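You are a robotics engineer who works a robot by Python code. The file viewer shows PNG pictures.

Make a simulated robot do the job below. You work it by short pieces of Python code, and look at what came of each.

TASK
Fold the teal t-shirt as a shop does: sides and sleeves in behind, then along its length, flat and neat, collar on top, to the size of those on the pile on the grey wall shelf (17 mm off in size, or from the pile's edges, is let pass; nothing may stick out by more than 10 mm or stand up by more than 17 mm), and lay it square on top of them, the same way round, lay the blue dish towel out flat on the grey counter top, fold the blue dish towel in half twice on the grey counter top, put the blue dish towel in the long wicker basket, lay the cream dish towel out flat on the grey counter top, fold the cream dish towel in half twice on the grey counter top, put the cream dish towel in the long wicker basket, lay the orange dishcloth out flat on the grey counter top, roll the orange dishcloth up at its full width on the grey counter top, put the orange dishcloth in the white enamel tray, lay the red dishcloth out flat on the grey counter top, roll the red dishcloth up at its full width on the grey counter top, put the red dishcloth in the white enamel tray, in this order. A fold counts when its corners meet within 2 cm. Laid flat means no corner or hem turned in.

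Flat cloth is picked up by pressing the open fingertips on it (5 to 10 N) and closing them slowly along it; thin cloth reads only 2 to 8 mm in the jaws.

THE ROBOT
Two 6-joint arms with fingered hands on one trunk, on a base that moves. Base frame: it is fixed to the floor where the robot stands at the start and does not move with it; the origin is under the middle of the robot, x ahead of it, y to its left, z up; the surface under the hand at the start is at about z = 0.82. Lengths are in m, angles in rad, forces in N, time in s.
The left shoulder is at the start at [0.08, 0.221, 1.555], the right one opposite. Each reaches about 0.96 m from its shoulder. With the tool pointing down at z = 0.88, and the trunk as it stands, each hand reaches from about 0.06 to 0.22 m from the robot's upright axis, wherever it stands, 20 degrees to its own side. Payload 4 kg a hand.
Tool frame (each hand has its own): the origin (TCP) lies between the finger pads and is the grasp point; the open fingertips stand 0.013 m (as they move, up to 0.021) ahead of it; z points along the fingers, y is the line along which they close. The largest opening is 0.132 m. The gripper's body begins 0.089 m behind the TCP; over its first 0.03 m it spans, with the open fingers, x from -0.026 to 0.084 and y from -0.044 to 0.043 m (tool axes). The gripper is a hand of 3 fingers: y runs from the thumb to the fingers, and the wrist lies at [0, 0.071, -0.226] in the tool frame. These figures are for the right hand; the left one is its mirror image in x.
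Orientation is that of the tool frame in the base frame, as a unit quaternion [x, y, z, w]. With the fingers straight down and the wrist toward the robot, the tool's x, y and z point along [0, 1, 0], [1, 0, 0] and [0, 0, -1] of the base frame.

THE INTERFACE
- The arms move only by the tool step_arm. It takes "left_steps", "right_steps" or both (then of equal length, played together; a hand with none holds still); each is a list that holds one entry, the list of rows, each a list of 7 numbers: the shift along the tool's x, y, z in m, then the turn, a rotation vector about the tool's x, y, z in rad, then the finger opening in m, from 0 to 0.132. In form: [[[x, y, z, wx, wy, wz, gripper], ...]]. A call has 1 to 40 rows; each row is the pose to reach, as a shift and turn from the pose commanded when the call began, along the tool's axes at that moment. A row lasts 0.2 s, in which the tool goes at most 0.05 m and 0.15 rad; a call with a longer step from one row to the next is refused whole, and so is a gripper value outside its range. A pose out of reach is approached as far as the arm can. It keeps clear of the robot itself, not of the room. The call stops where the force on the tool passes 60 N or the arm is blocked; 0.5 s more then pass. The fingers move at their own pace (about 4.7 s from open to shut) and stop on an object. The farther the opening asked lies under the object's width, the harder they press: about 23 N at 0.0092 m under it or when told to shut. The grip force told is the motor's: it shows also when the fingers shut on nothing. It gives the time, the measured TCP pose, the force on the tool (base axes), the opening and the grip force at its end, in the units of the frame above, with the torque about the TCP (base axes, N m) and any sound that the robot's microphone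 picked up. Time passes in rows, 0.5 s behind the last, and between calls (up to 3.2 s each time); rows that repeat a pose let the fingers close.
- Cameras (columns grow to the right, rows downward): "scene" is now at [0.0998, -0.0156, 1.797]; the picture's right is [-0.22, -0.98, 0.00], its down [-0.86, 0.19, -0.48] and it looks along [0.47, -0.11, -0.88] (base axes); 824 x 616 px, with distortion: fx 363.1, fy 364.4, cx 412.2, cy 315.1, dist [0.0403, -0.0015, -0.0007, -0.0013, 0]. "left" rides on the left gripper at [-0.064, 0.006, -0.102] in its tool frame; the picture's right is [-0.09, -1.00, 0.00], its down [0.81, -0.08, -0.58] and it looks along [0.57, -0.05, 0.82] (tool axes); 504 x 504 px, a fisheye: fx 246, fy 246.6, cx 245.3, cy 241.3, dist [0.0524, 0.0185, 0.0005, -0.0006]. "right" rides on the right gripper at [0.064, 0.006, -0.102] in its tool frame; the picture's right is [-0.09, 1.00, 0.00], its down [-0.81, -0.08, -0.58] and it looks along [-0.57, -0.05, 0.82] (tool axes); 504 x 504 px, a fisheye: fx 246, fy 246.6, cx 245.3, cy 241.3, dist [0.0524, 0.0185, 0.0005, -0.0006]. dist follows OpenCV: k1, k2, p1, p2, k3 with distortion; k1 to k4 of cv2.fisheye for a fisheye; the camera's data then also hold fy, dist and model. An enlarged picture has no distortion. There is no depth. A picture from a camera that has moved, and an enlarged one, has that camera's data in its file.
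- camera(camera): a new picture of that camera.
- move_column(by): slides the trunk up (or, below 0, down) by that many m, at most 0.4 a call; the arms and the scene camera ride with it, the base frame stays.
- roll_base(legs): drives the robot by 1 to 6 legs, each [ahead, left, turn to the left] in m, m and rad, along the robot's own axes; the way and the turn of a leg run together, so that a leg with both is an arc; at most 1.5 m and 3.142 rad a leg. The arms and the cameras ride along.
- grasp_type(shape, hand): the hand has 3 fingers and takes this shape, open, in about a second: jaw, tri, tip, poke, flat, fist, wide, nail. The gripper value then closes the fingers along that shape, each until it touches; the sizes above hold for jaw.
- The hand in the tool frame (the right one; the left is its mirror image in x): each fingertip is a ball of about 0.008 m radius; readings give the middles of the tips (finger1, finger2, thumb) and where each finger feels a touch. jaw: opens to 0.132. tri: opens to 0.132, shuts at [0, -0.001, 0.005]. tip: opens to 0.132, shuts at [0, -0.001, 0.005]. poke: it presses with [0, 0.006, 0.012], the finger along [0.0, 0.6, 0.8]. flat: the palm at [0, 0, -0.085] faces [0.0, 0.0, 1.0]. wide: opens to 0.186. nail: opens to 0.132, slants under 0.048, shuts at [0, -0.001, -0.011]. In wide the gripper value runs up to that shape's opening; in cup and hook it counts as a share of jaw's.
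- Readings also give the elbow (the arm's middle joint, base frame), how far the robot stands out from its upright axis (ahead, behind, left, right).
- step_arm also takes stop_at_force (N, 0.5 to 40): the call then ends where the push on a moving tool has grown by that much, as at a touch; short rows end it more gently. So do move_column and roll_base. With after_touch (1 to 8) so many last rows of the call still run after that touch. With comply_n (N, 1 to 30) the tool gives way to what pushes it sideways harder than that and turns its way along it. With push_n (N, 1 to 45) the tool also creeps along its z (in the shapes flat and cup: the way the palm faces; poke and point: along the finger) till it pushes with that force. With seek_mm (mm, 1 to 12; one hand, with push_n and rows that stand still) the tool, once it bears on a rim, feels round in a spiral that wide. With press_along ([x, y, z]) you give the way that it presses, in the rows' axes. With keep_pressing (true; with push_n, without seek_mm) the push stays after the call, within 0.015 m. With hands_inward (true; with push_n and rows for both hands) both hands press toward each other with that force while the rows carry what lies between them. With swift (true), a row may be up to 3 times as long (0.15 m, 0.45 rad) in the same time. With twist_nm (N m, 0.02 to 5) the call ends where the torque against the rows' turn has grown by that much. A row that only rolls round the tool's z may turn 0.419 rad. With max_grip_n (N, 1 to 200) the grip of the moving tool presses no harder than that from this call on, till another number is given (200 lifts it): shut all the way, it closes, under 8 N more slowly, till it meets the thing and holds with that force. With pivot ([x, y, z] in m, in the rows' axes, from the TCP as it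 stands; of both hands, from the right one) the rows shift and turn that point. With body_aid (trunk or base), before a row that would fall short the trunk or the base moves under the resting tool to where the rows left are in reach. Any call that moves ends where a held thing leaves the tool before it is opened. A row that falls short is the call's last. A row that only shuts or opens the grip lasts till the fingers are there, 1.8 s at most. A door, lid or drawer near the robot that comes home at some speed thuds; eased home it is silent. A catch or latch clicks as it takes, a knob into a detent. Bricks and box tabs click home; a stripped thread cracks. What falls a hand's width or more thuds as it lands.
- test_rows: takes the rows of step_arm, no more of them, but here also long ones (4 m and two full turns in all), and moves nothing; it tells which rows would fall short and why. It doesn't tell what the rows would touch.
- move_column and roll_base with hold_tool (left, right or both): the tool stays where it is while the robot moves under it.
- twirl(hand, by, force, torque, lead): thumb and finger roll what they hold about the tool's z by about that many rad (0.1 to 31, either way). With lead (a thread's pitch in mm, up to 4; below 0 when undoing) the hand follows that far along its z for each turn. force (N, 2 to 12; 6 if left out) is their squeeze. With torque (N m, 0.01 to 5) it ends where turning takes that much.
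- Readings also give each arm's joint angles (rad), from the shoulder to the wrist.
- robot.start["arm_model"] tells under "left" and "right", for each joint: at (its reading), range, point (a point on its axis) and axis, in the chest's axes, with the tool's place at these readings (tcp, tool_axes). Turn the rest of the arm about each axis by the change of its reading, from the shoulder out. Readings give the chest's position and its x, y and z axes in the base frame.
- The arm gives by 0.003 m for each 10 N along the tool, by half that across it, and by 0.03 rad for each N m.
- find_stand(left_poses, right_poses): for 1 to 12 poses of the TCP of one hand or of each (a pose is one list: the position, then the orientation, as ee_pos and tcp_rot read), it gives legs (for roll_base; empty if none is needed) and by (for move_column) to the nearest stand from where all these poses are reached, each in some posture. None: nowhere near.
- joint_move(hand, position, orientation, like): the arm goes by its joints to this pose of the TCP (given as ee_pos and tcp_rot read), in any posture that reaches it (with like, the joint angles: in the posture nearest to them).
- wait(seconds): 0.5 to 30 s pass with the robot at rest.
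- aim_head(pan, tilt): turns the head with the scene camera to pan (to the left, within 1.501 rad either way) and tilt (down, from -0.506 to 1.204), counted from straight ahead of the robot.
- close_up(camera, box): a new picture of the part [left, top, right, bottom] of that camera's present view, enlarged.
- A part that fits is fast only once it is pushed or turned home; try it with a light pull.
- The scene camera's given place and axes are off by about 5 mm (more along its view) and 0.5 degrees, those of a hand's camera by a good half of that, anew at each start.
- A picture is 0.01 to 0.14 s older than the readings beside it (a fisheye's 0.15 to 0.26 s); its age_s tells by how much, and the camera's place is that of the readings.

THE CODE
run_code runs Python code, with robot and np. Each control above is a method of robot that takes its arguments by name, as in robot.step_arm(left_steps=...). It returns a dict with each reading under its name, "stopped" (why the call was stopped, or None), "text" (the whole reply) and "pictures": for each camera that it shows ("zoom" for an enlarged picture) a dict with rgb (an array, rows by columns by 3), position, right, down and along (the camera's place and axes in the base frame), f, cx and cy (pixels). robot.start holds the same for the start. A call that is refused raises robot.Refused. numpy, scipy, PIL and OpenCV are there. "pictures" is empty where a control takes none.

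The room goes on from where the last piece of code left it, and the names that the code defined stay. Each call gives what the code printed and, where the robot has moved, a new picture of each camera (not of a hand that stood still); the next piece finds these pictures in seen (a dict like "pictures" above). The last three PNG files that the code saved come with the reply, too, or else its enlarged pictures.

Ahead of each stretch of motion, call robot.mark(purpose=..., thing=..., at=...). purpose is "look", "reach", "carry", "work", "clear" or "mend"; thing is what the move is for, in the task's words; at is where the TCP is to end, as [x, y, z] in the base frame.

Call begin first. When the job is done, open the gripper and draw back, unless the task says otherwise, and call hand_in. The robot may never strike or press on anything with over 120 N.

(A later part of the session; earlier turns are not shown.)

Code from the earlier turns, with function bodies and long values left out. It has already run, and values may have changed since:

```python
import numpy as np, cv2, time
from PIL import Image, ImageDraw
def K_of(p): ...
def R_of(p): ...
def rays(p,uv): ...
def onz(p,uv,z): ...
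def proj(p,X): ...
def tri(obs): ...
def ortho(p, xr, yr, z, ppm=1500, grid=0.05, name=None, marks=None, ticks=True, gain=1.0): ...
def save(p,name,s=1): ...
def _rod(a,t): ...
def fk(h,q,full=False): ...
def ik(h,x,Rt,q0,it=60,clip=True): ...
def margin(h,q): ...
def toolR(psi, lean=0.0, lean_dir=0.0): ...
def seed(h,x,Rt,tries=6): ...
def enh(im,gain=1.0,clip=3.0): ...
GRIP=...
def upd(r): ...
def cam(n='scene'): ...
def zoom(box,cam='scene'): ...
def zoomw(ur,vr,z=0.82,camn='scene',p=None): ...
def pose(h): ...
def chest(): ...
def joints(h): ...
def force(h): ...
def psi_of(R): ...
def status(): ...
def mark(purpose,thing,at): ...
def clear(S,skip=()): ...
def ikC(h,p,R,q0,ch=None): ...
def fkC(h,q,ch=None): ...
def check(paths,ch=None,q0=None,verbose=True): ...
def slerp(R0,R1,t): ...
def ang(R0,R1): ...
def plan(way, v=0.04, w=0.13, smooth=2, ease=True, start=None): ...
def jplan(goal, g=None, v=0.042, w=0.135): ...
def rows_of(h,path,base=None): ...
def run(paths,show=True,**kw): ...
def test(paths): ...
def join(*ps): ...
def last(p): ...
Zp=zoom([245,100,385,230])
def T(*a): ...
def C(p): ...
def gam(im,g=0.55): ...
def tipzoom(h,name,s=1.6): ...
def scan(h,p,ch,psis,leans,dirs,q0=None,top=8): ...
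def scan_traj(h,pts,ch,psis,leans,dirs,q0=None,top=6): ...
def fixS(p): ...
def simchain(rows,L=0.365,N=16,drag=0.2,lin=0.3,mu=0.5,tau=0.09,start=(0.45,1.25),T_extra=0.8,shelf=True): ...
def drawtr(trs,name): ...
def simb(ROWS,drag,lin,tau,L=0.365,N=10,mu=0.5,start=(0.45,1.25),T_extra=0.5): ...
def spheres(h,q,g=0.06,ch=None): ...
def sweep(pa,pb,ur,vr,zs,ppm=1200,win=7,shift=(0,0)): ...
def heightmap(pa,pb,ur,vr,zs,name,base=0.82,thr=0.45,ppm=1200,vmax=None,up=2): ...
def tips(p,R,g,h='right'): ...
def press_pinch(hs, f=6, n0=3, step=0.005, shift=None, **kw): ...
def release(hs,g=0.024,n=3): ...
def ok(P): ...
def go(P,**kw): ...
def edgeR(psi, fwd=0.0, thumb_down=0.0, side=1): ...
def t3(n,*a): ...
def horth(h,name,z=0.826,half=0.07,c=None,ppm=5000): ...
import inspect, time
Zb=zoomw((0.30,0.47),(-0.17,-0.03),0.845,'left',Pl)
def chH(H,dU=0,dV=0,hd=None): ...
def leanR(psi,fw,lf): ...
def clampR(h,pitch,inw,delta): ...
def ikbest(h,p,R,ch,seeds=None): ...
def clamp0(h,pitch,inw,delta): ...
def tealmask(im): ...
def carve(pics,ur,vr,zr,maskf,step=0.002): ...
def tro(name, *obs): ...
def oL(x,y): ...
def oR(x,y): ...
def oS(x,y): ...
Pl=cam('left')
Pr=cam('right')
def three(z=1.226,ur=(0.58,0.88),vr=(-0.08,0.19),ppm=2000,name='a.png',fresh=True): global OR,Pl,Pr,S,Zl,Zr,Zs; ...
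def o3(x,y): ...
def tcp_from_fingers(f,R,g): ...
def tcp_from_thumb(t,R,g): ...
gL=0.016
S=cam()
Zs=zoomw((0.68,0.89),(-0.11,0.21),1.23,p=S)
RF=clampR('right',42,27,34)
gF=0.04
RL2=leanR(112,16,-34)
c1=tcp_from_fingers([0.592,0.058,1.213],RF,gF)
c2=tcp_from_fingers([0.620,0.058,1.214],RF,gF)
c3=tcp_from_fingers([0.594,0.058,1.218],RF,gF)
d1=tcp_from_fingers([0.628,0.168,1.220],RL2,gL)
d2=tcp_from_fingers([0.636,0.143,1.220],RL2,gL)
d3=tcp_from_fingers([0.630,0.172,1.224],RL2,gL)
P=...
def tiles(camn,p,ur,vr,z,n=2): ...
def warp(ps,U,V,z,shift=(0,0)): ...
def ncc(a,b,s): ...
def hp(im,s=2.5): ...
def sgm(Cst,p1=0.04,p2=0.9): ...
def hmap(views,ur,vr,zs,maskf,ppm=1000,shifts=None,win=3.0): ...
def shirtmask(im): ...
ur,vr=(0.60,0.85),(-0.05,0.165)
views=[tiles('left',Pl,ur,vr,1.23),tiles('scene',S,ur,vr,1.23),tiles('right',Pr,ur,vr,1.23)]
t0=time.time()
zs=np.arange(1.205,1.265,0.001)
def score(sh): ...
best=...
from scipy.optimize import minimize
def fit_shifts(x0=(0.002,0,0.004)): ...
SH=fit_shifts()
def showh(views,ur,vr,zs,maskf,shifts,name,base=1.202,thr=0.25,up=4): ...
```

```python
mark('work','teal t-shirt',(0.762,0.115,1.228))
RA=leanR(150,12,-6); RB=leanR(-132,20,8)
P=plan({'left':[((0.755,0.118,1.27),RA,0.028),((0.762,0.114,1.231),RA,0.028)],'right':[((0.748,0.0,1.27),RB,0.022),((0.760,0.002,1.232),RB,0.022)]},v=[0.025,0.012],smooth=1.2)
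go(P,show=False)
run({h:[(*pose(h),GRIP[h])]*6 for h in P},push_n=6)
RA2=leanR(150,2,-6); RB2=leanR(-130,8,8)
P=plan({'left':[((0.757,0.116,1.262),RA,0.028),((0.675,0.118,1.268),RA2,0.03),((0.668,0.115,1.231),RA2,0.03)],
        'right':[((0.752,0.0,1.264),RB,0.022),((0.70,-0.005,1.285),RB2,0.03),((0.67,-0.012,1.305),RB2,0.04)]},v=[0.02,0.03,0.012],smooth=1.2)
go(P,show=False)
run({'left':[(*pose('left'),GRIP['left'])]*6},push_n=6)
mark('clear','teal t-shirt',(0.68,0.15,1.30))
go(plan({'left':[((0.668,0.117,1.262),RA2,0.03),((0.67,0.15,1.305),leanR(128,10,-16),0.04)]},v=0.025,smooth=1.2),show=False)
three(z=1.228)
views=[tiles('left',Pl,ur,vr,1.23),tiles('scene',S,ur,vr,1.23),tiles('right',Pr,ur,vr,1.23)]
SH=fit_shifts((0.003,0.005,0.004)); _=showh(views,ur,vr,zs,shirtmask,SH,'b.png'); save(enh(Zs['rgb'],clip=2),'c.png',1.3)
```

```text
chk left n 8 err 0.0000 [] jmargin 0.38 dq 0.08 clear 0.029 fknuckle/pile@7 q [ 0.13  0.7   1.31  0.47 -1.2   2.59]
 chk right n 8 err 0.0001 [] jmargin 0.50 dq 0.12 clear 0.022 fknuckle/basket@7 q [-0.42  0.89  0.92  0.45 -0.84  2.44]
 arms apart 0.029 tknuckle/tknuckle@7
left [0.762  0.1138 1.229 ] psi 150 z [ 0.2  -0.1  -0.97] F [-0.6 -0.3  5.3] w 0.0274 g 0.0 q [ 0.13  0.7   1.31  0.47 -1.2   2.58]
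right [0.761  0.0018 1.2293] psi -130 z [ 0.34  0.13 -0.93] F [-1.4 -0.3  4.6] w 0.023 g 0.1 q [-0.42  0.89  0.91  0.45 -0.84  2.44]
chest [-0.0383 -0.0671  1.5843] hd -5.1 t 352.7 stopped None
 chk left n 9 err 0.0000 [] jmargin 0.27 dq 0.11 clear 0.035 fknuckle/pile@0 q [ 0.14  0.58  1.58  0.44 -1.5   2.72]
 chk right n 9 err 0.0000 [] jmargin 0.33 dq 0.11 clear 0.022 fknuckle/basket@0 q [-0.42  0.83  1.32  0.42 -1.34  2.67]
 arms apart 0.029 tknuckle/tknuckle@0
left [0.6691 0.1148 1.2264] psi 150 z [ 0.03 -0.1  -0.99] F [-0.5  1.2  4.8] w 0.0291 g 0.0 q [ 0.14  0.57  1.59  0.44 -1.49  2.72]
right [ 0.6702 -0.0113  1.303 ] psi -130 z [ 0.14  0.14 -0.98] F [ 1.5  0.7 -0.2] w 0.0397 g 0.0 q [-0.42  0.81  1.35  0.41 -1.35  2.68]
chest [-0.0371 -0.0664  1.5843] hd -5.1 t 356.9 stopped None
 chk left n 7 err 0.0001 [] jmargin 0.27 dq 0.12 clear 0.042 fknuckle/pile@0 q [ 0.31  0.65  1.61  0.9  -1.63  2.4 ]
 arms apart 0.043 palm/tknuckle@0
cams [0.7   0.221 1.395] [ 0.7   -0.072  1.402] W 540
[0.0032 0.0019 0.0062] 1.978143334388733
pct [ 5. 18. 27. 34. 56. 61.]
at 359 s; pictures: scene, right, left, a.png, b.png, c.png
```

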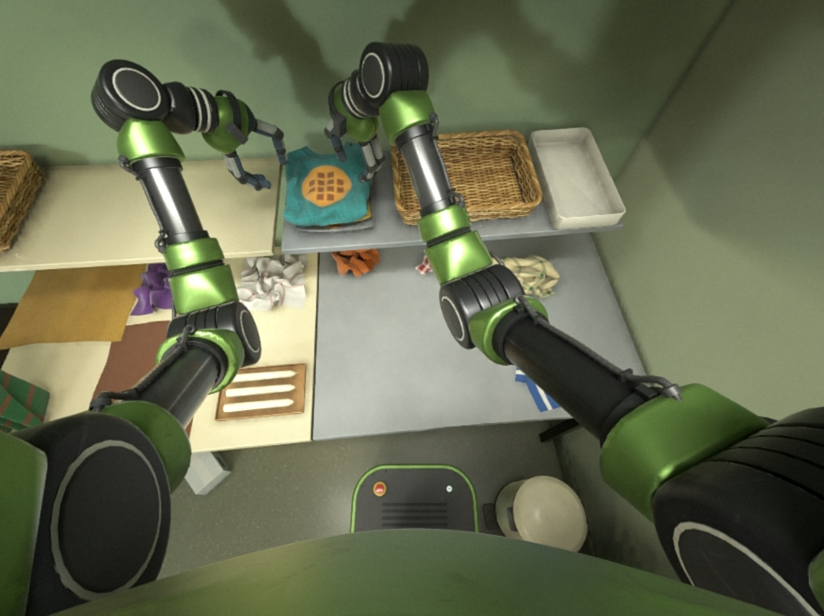

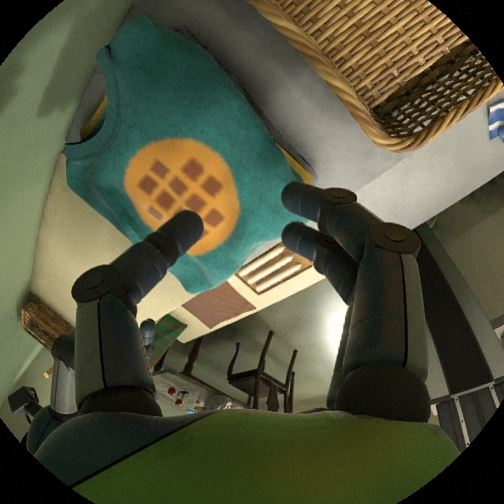

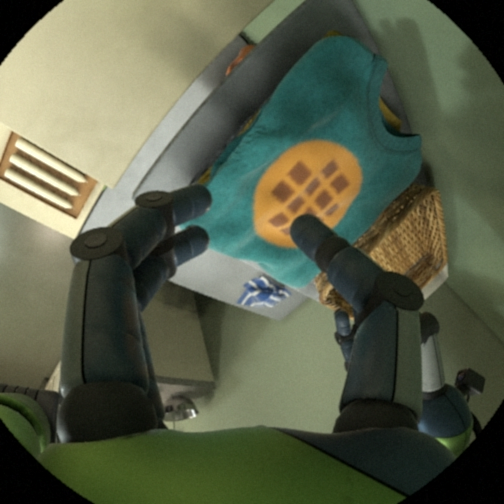

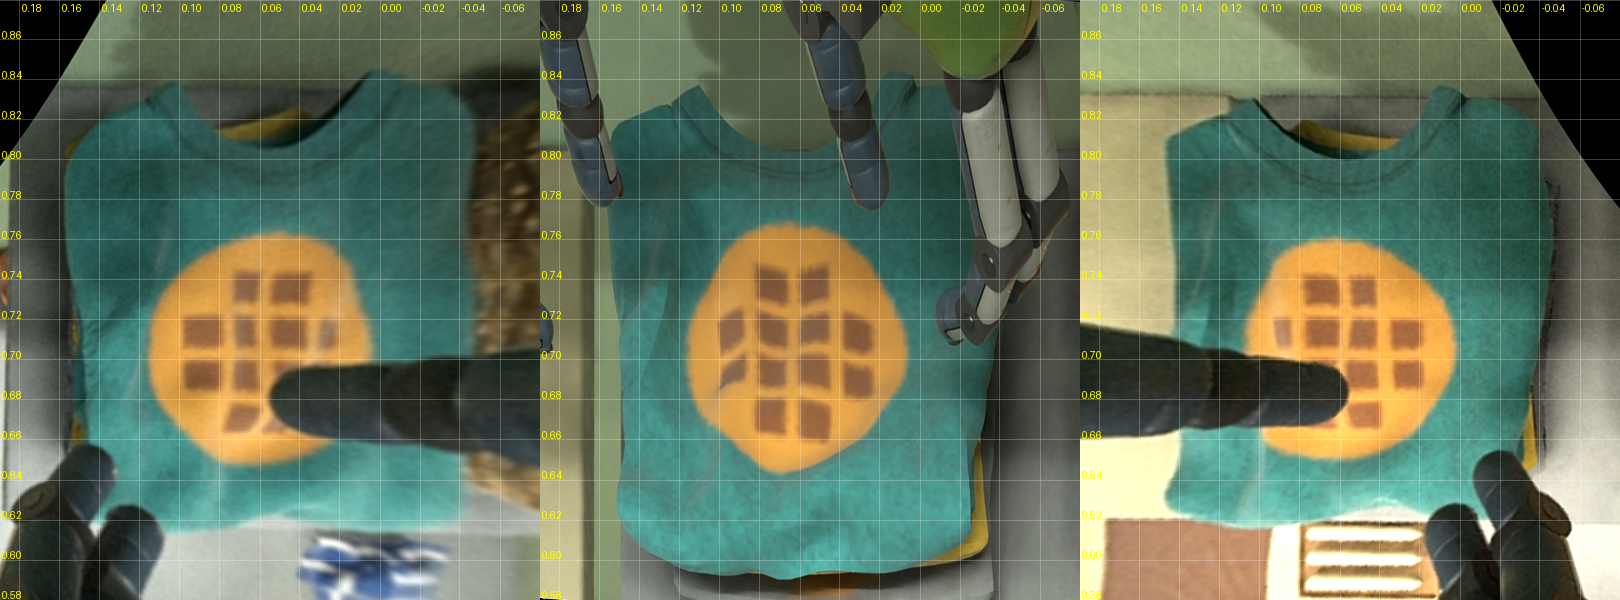

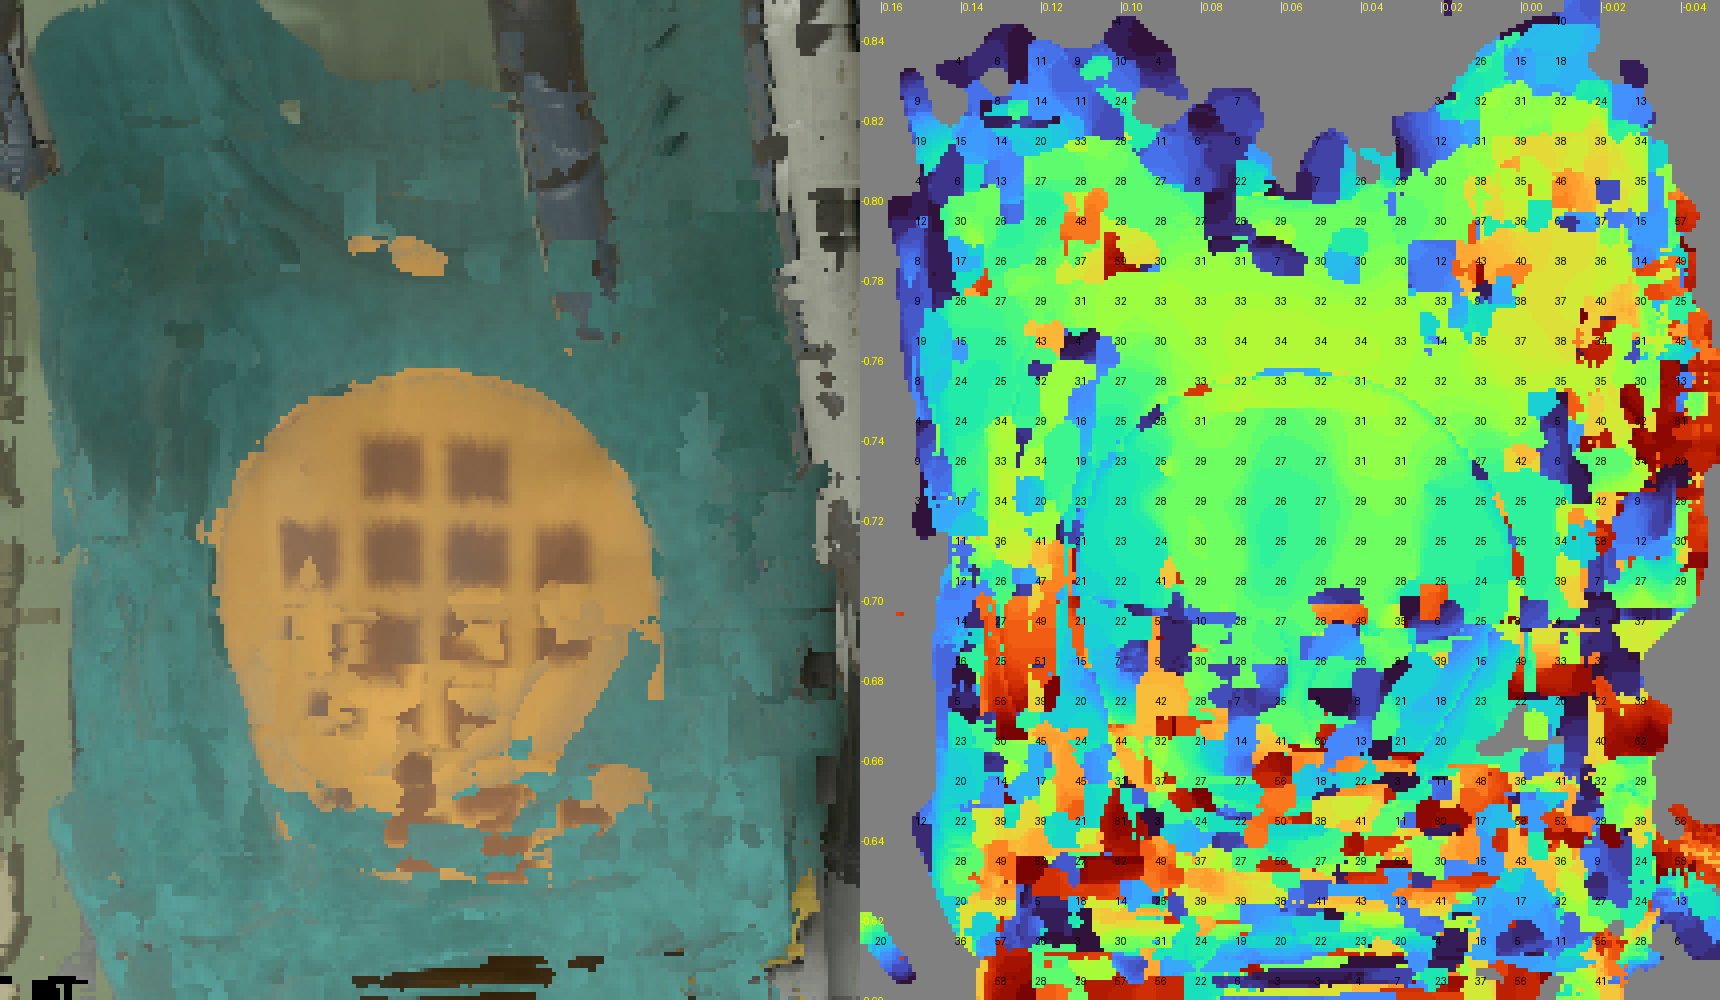

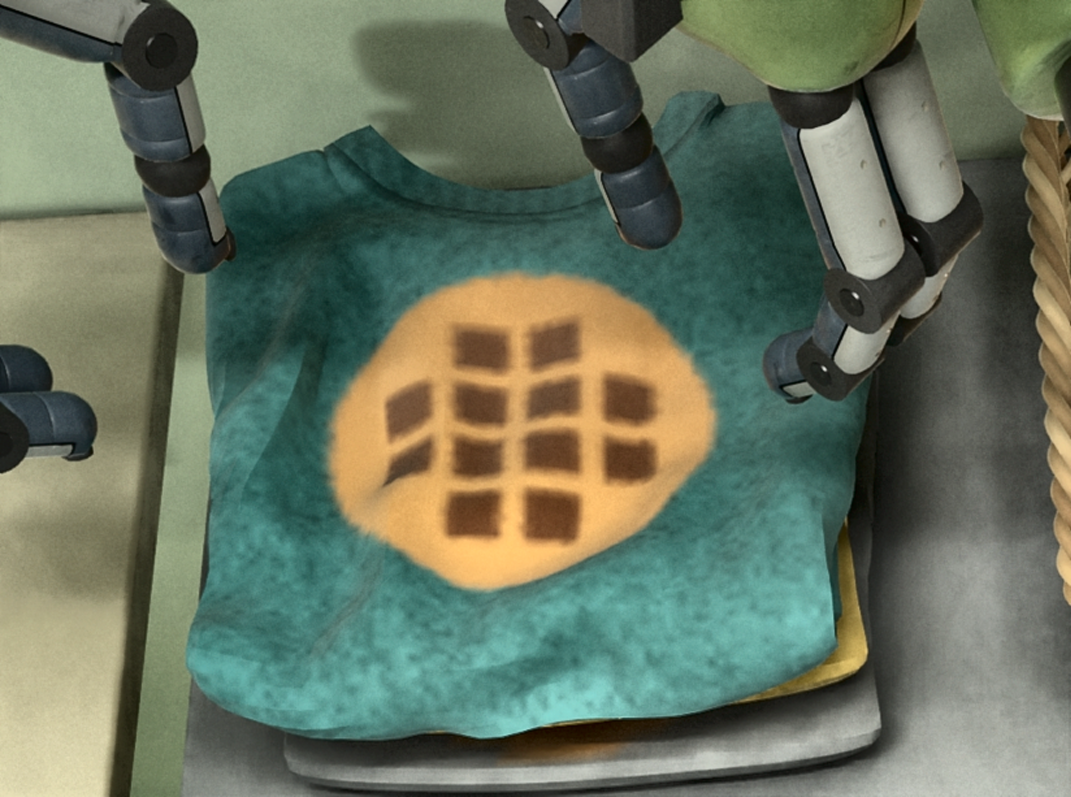

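```python
mark('work','teal t-shirt',(0.757,0.016,1.232))
Uq=0.757; UL=0.788
RR=leanR(-96,22,6); RR2=leanR(-96,22,13); RL=leanR(100,20,-36); gL=0.03
a0=tcp_from_fingers([Uq,-0.057,1.223],RR,0.097); a1=tcp_from_fingers([Uq,-0.020,1.217],RR2,0.066); a2=tcp_from_fingers([Uq,-0.042,1.222],RR2,0.086)
b0=tcp_from_fingers([UL,0.170,1.215],RL,gL); b1=tcp_from_fingers([UL,0.147,1.215],RL,gL); b2=tcp_from_fingers([UL,0.170,1.219],RL,gL)
P=plan({'right':[(a0+[-0.006,0,0.042],RR,0.097),(a0,RR,0.097),(a1,RR2,0.066),(a1,RR2,0.066),(a2,RR2,0.086),(a2+[-0.01,0,0.04],RR2,0.08),((0.69,-0.005,1.31),leanR(-112,20,12),0.06)],
        'left':[(b0+[-0.006,0.018,0.045],RL,gL),(b0+[0,0.004,0],RL,gL),(b1,RL,gL),(b1+[0,-0.0006,0],RL,gL),(b2,RL,gL),(b2+[-0.012,0.012,0.035],RL,gL),((0.69,0.16,1.305),leanR(118,18,-22),0.04)]},v=[0.018,0.011,0.003,0.0003,0.005,0.015,0.03],smooth=1)
go(P,minclear=-0.001)
three(z=1.228)
views=[tiles('left',Pl,ur,vr,1.23),tiles('scene',S,ur,vr,1.23),tiles('right',Pr,ur,vr,1.23)]
SH=fit_shifts((0.003,0.004,0.004)); _=showh(views,ur,vr,zs,shirtmask,SH,'b.png'); save(enh(Zs['rgb'],clip=2),'c.png',1.3)
```

```text
chk right n 34 err 0.0001 [] jmargin 0.39 dq 0.15 clear -0.001 fknuckle/basket@11 q [-0.39  0.78  1.36  0.62 -1.28  2.26]
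 chk left n 34 err 0.0001 [] jmargin 0.39 dq 0.27 clear 0.028 fknuckle/shelf2@12 q [ 0.37  0.64  1.54  1.1  -1.58  2.13]
 arms apart 0.018 tknuckle/tknuckle@21
left [0.6897 0.1603 1.3047] psi 116 z [ 0.3  -0.37 -0.88] F [-0.7 -1.   0.3] w 0.0398 g 0.1 q [ 0.37  0.63  1.56  1.11 -1.59  2.13]
right [ 0.6902 -0.0045  1.3101] psi -110 z [ 0.34  0.2  -0.92] F [ 1.   0.3 -0.4] w 0.0595 g 0.0 q [-0.39  0.77  1.38  0.62 -1.28  2.27]
chest [-0.0363 -0.0662  1.5842] hd -5.1 t 366.4 stopped None
cams [0.713 0.233 1.397] [ 0.71  -0.057  1.417] W 540
[0.0009 0.0043 0.0036] 2.0917747020721436
pct [ 7. 21. 27. 33. 53. 61.]
at 366 s; pictures: scene, right, left, a.png, b.png, c.png
```

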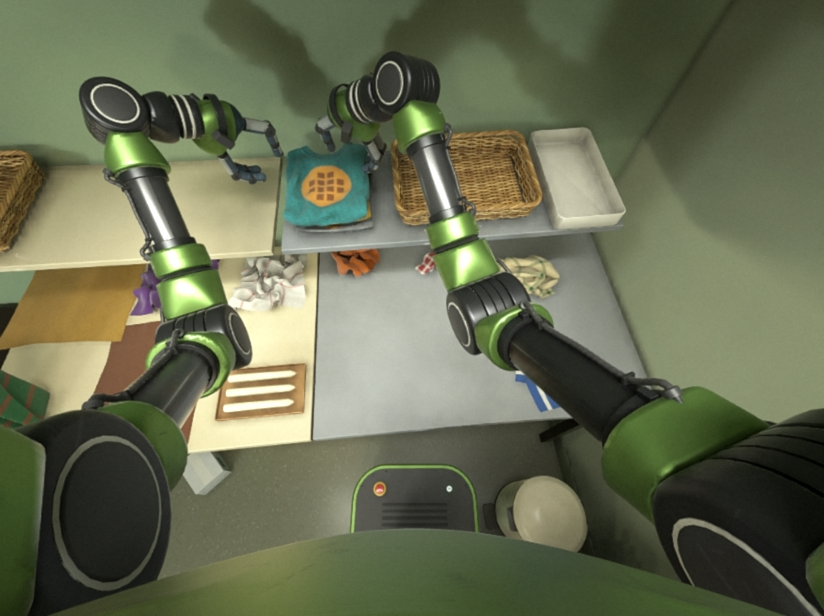

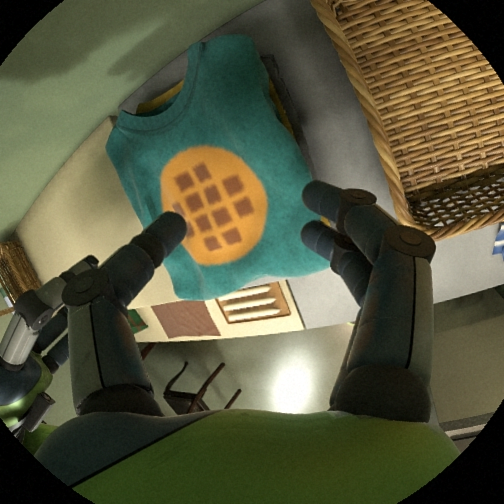

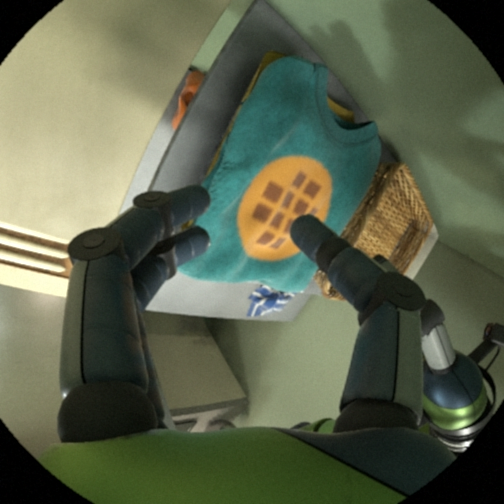

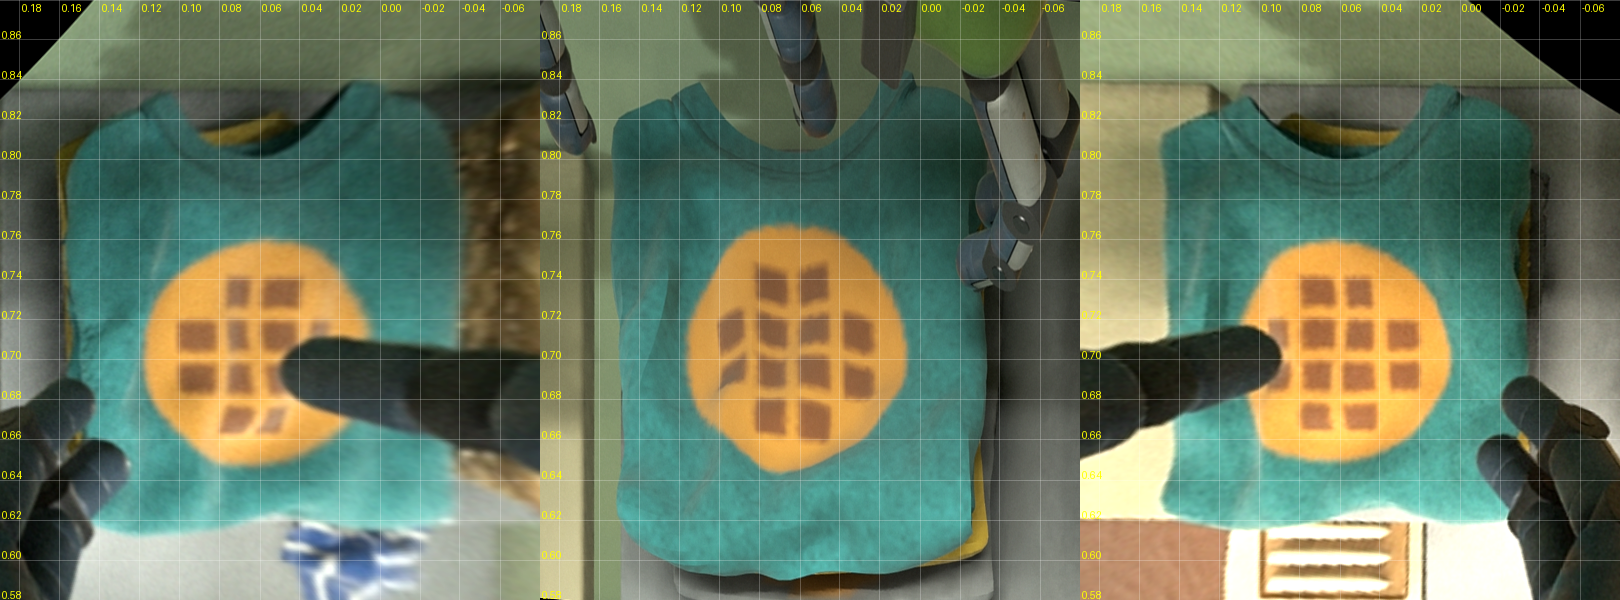

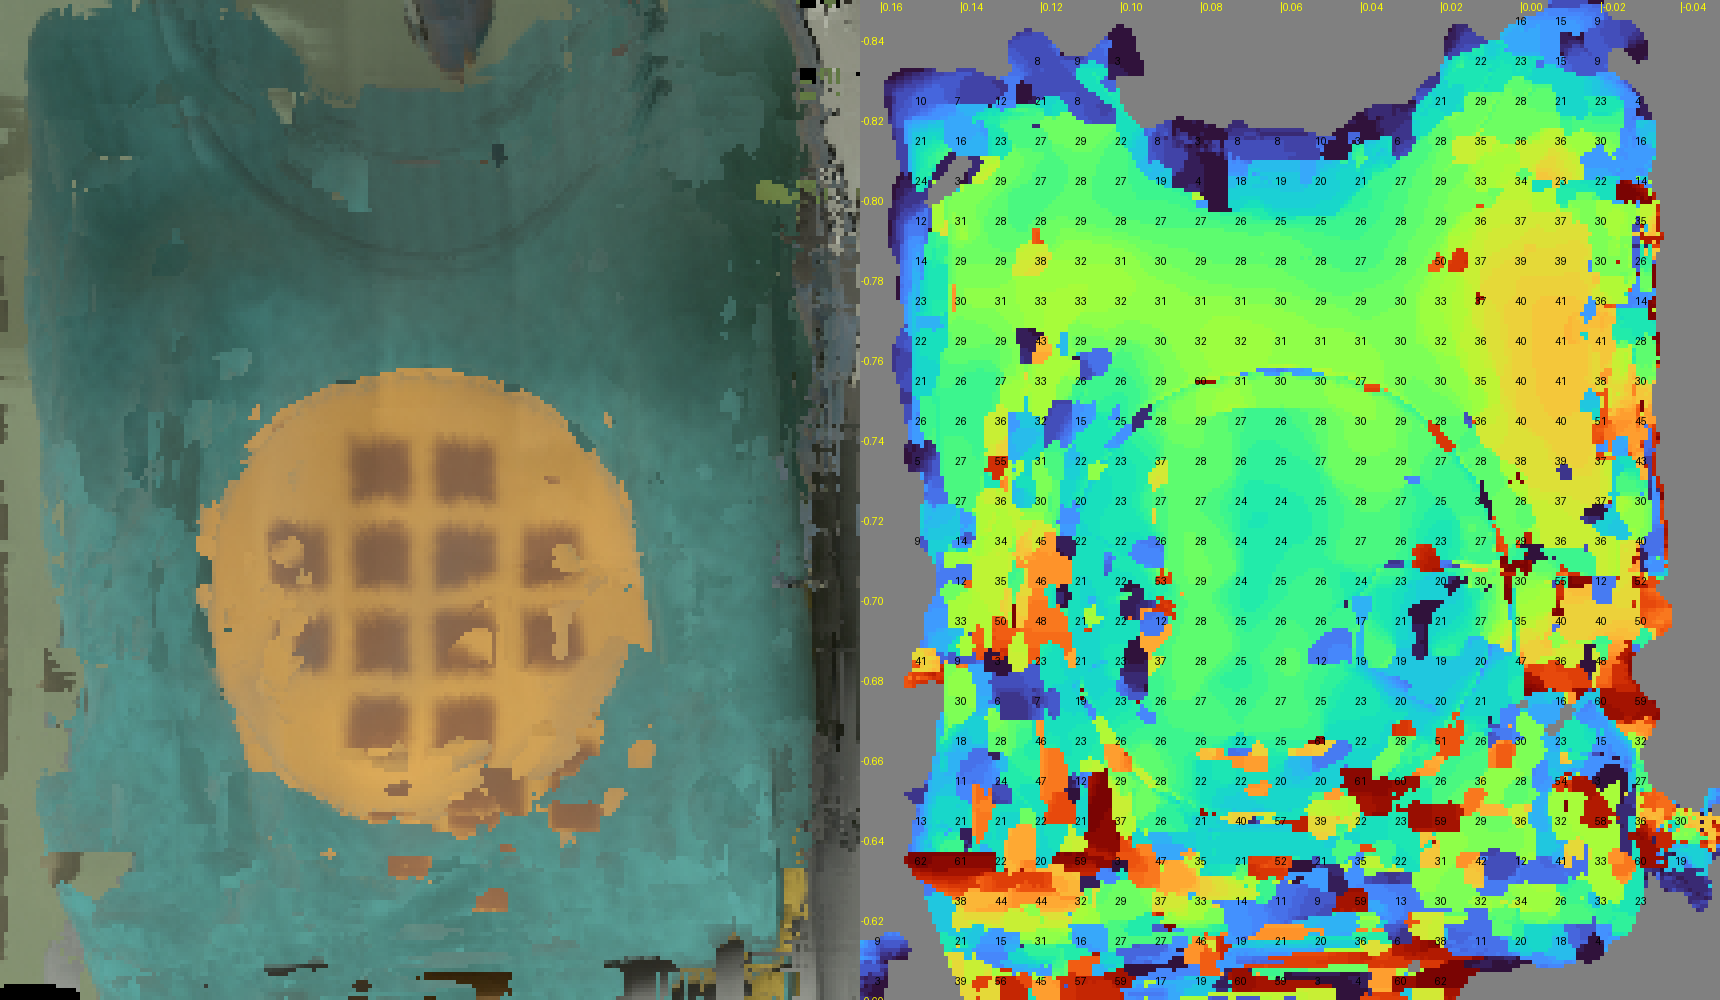

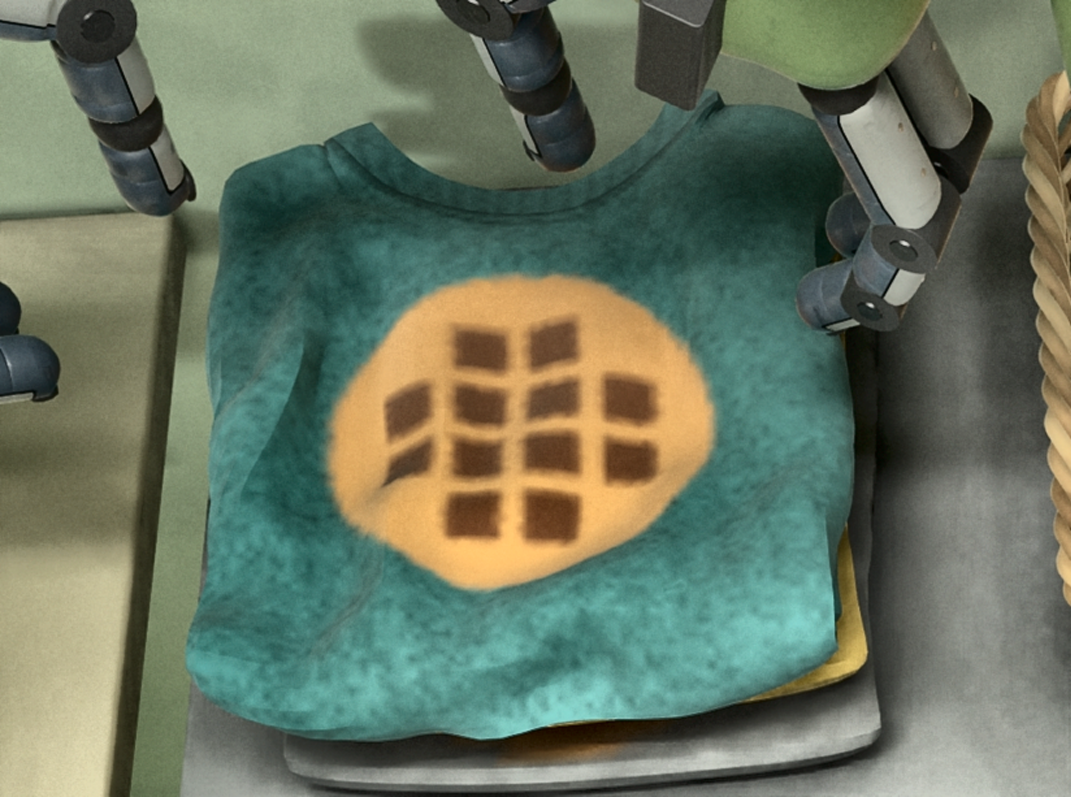

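```python
mark('clear','teal t-shirt',(0.45,-0.22,1.27))
P=plan({'right':[((0.58,-0.07,1.32),leanR(-110,15,8),0.05),((0.45,-0.22,1.27),leanR(-100,5,0),0.04)],
        'left':[((0.58,0.13,1.31),leanR(112,14,-14),0.04),((0.45,0.02,1.27),leanR(100,5,-5),0.04)]},v=0.04,smooth=2)
go(P)
S=cam(); Zb=zoomw((0.21,0.42),(-0.66,-0.35),0.83,p=S); save(enh(Zb['rgb'],clip=1.5),'a.png',1.3)
Zp=zoomw((0.6,0.88),(-0.07,0.19),1.22,p=S); save(Zp,'b.png')
```

```text
right hand would fall short: row 10, 11 (row 10: joint 5 at its end (1 is at the shoulder); short by 0.024 m and 0.035 rad; no clear posture reaches the last pose from here; it does with the base -0.1 m ahead and 0.0 to the left; it does with the tool turned by [0.262, 0.035, 0.017] rad about the base axes; with body_aid the robot looks for a place from which the rows are in reach)
left fingertips at the last pose, as now bent (base frame): [[0.423, 0.181, 1.262], [0.402, 0.17, 1.26], [0.438, 0.
 chk right n 11 err 0.0288 [9, 10] jmargin 0.00 dq 0.13 clear 0.065 fknuckle/basket@0 q [-0.1   0.34  2.15  0.81 -2.01  2.28]
 chk left n 11 err 0.0001 [] jmargin 0.00 dq 0.12 clear 0.102 fknuckle/pile@0 q [-0.02  0.26  2.27  0.84 -2.01  2.4 ]
 arms apart 0.050 tknuckle/tknuckle@0
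Traceback (most recent call last):
  File "code141", line 4, in <module>
    go(P)
    ~~^^^
  File "code61", line 15, in go
    if not ok(P): check(P); raise RuntimeError('test_rows says no')
                            ^^^^^^^^^^^^^^^^^^^^^^^^^^^^^^^^^^^^^^^
RuntimeError: test_rows says no
at 366 s; pictures: scene
```

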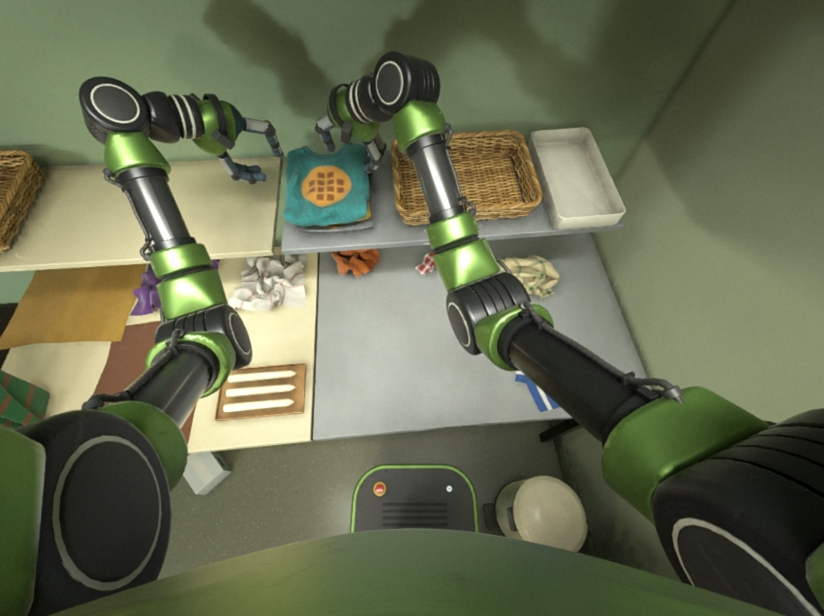

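```python
mark('clear','teal t-shirt',(0.44,-0.24,1.17))
P=plan({'right':[((0.57,-0.07,1.30),leanR(-110,18,8),0.05),((0.47,-0.17,1.25),leanR(-105,14,4),0.045),((0.44,-0.24,1.17),leanR(-100,8,0),0.04)],
        'left':[((0.57,0.13,1.30),leanR(112,16,-14),0.04),((0.47,0.05,1.25),leanR(105,14,-8),0.04),((0.44,0.0,1.17),leanR(100,8,-5),0.04)]},v=0.04,smooth=2)
go(P)
S=cam(); Zb=zoomw((0.21,0.42),(-0.66,-0.35),0.83,p=S); save(enh(Zb['rgb'],clip=1.5),'a.png',1.3)
Zp=zoomw((0.6,0.88),(-0.07,0.19),1.22,p=S); save(Zp,'b.png')
```

```text
chk right n 12 err 0.0001 [] jmargin 0.14 dq 0.15 clear 0.061 fknuckle/basket@1 q [-0.04  0.12  2.1   0.74 -1.87  2.  ]
 chk left n 12 err 0.0001 [] jmargin 0.18 dq 0.14 clear 0.100 fknuckle/pile@1 q [-0.08  0.02  2.19  0.72 -1.72  2.17]
 arms apart 0.050 tknuckle/tknuckle@0
left [0.4405 0.     1.1687] psi 100 z [ 0.14 -0.09 -0.99] F [-0.6 -0.7  0. ] w 0.0398 g 0.1 q [-0.08  0.02  2.19  0.72 -1.72  2.16]
right [ 0.4411 -0.242   1.1701] psi -100 z [ 0.14 -0.   -0.99] F [ 0.7  1.  -0.2] w 0.0421 g 0.0 q [-0.05  0.12  2.1   0.73 -1.87  2.  ]
chest [-0.0391 -0.0679  1.5842] hd -5.1 t 370.3 stopped None
at 370 s; pictures: scene, right, left, a.png, b.png
```

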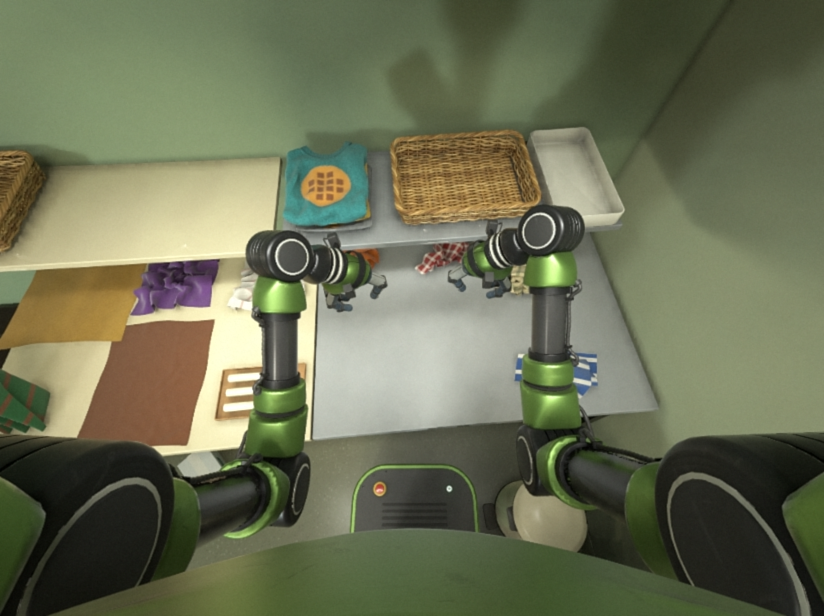

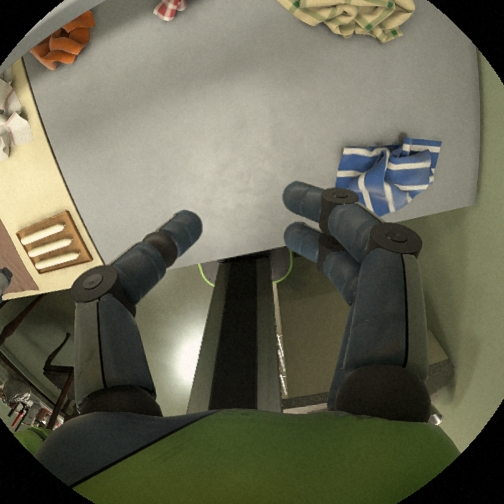

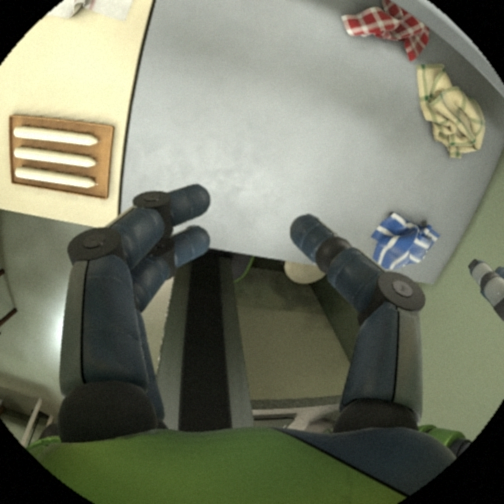

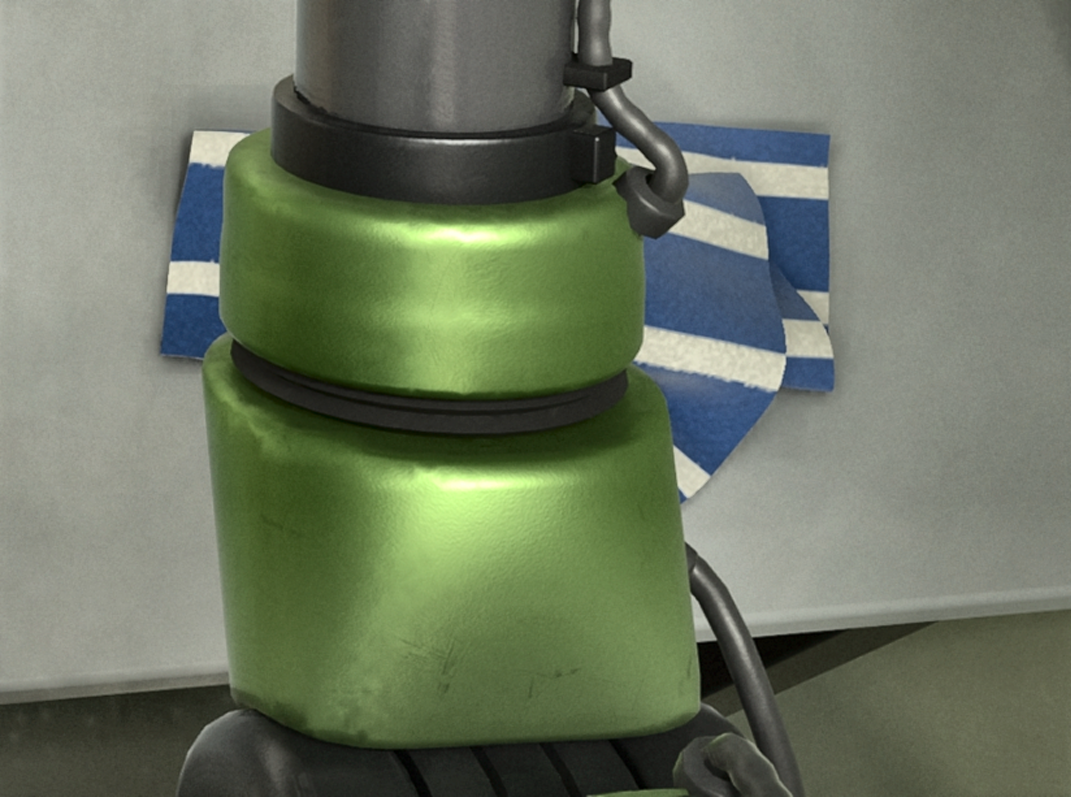

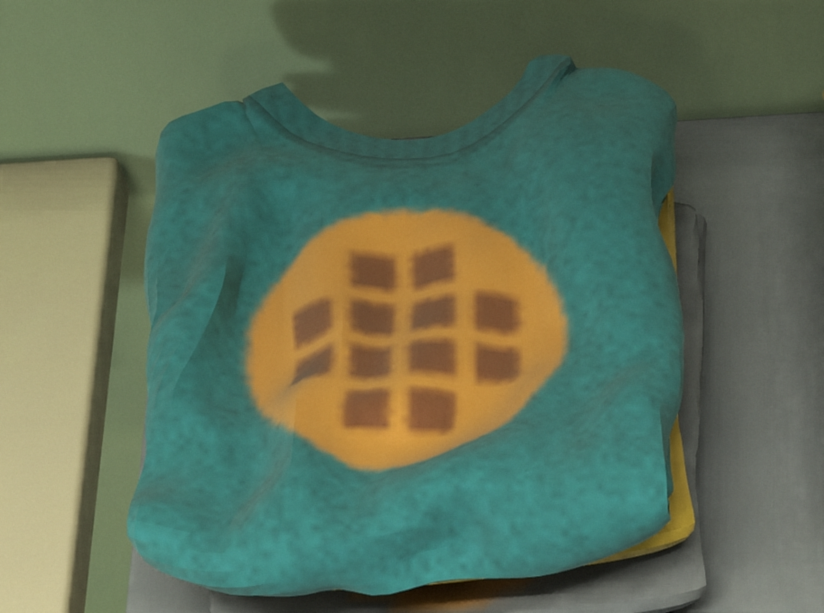

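```python
Pr=cam('right'); Pl=cam('left')
Zr=zoomw((0.23,0.41),(-0.64,-0.37),0.83,'right',Pr); save(enh(Zr['rgb'],clip=1.5),'a.png',2)
ortho(Zr,(0.2,0.44),(-0.67,-0.35),0.825,3000,grid=0.02,name='b.png')
Zl=zoomw((0.23,0.41),(-0.64,-0.37),0.83,'left',Pl); save(enh(Zl['rgb'],clip=1.5),'c.png',2)
```

```text
at 370 s; pictures: a.png, b.png, c.png
```

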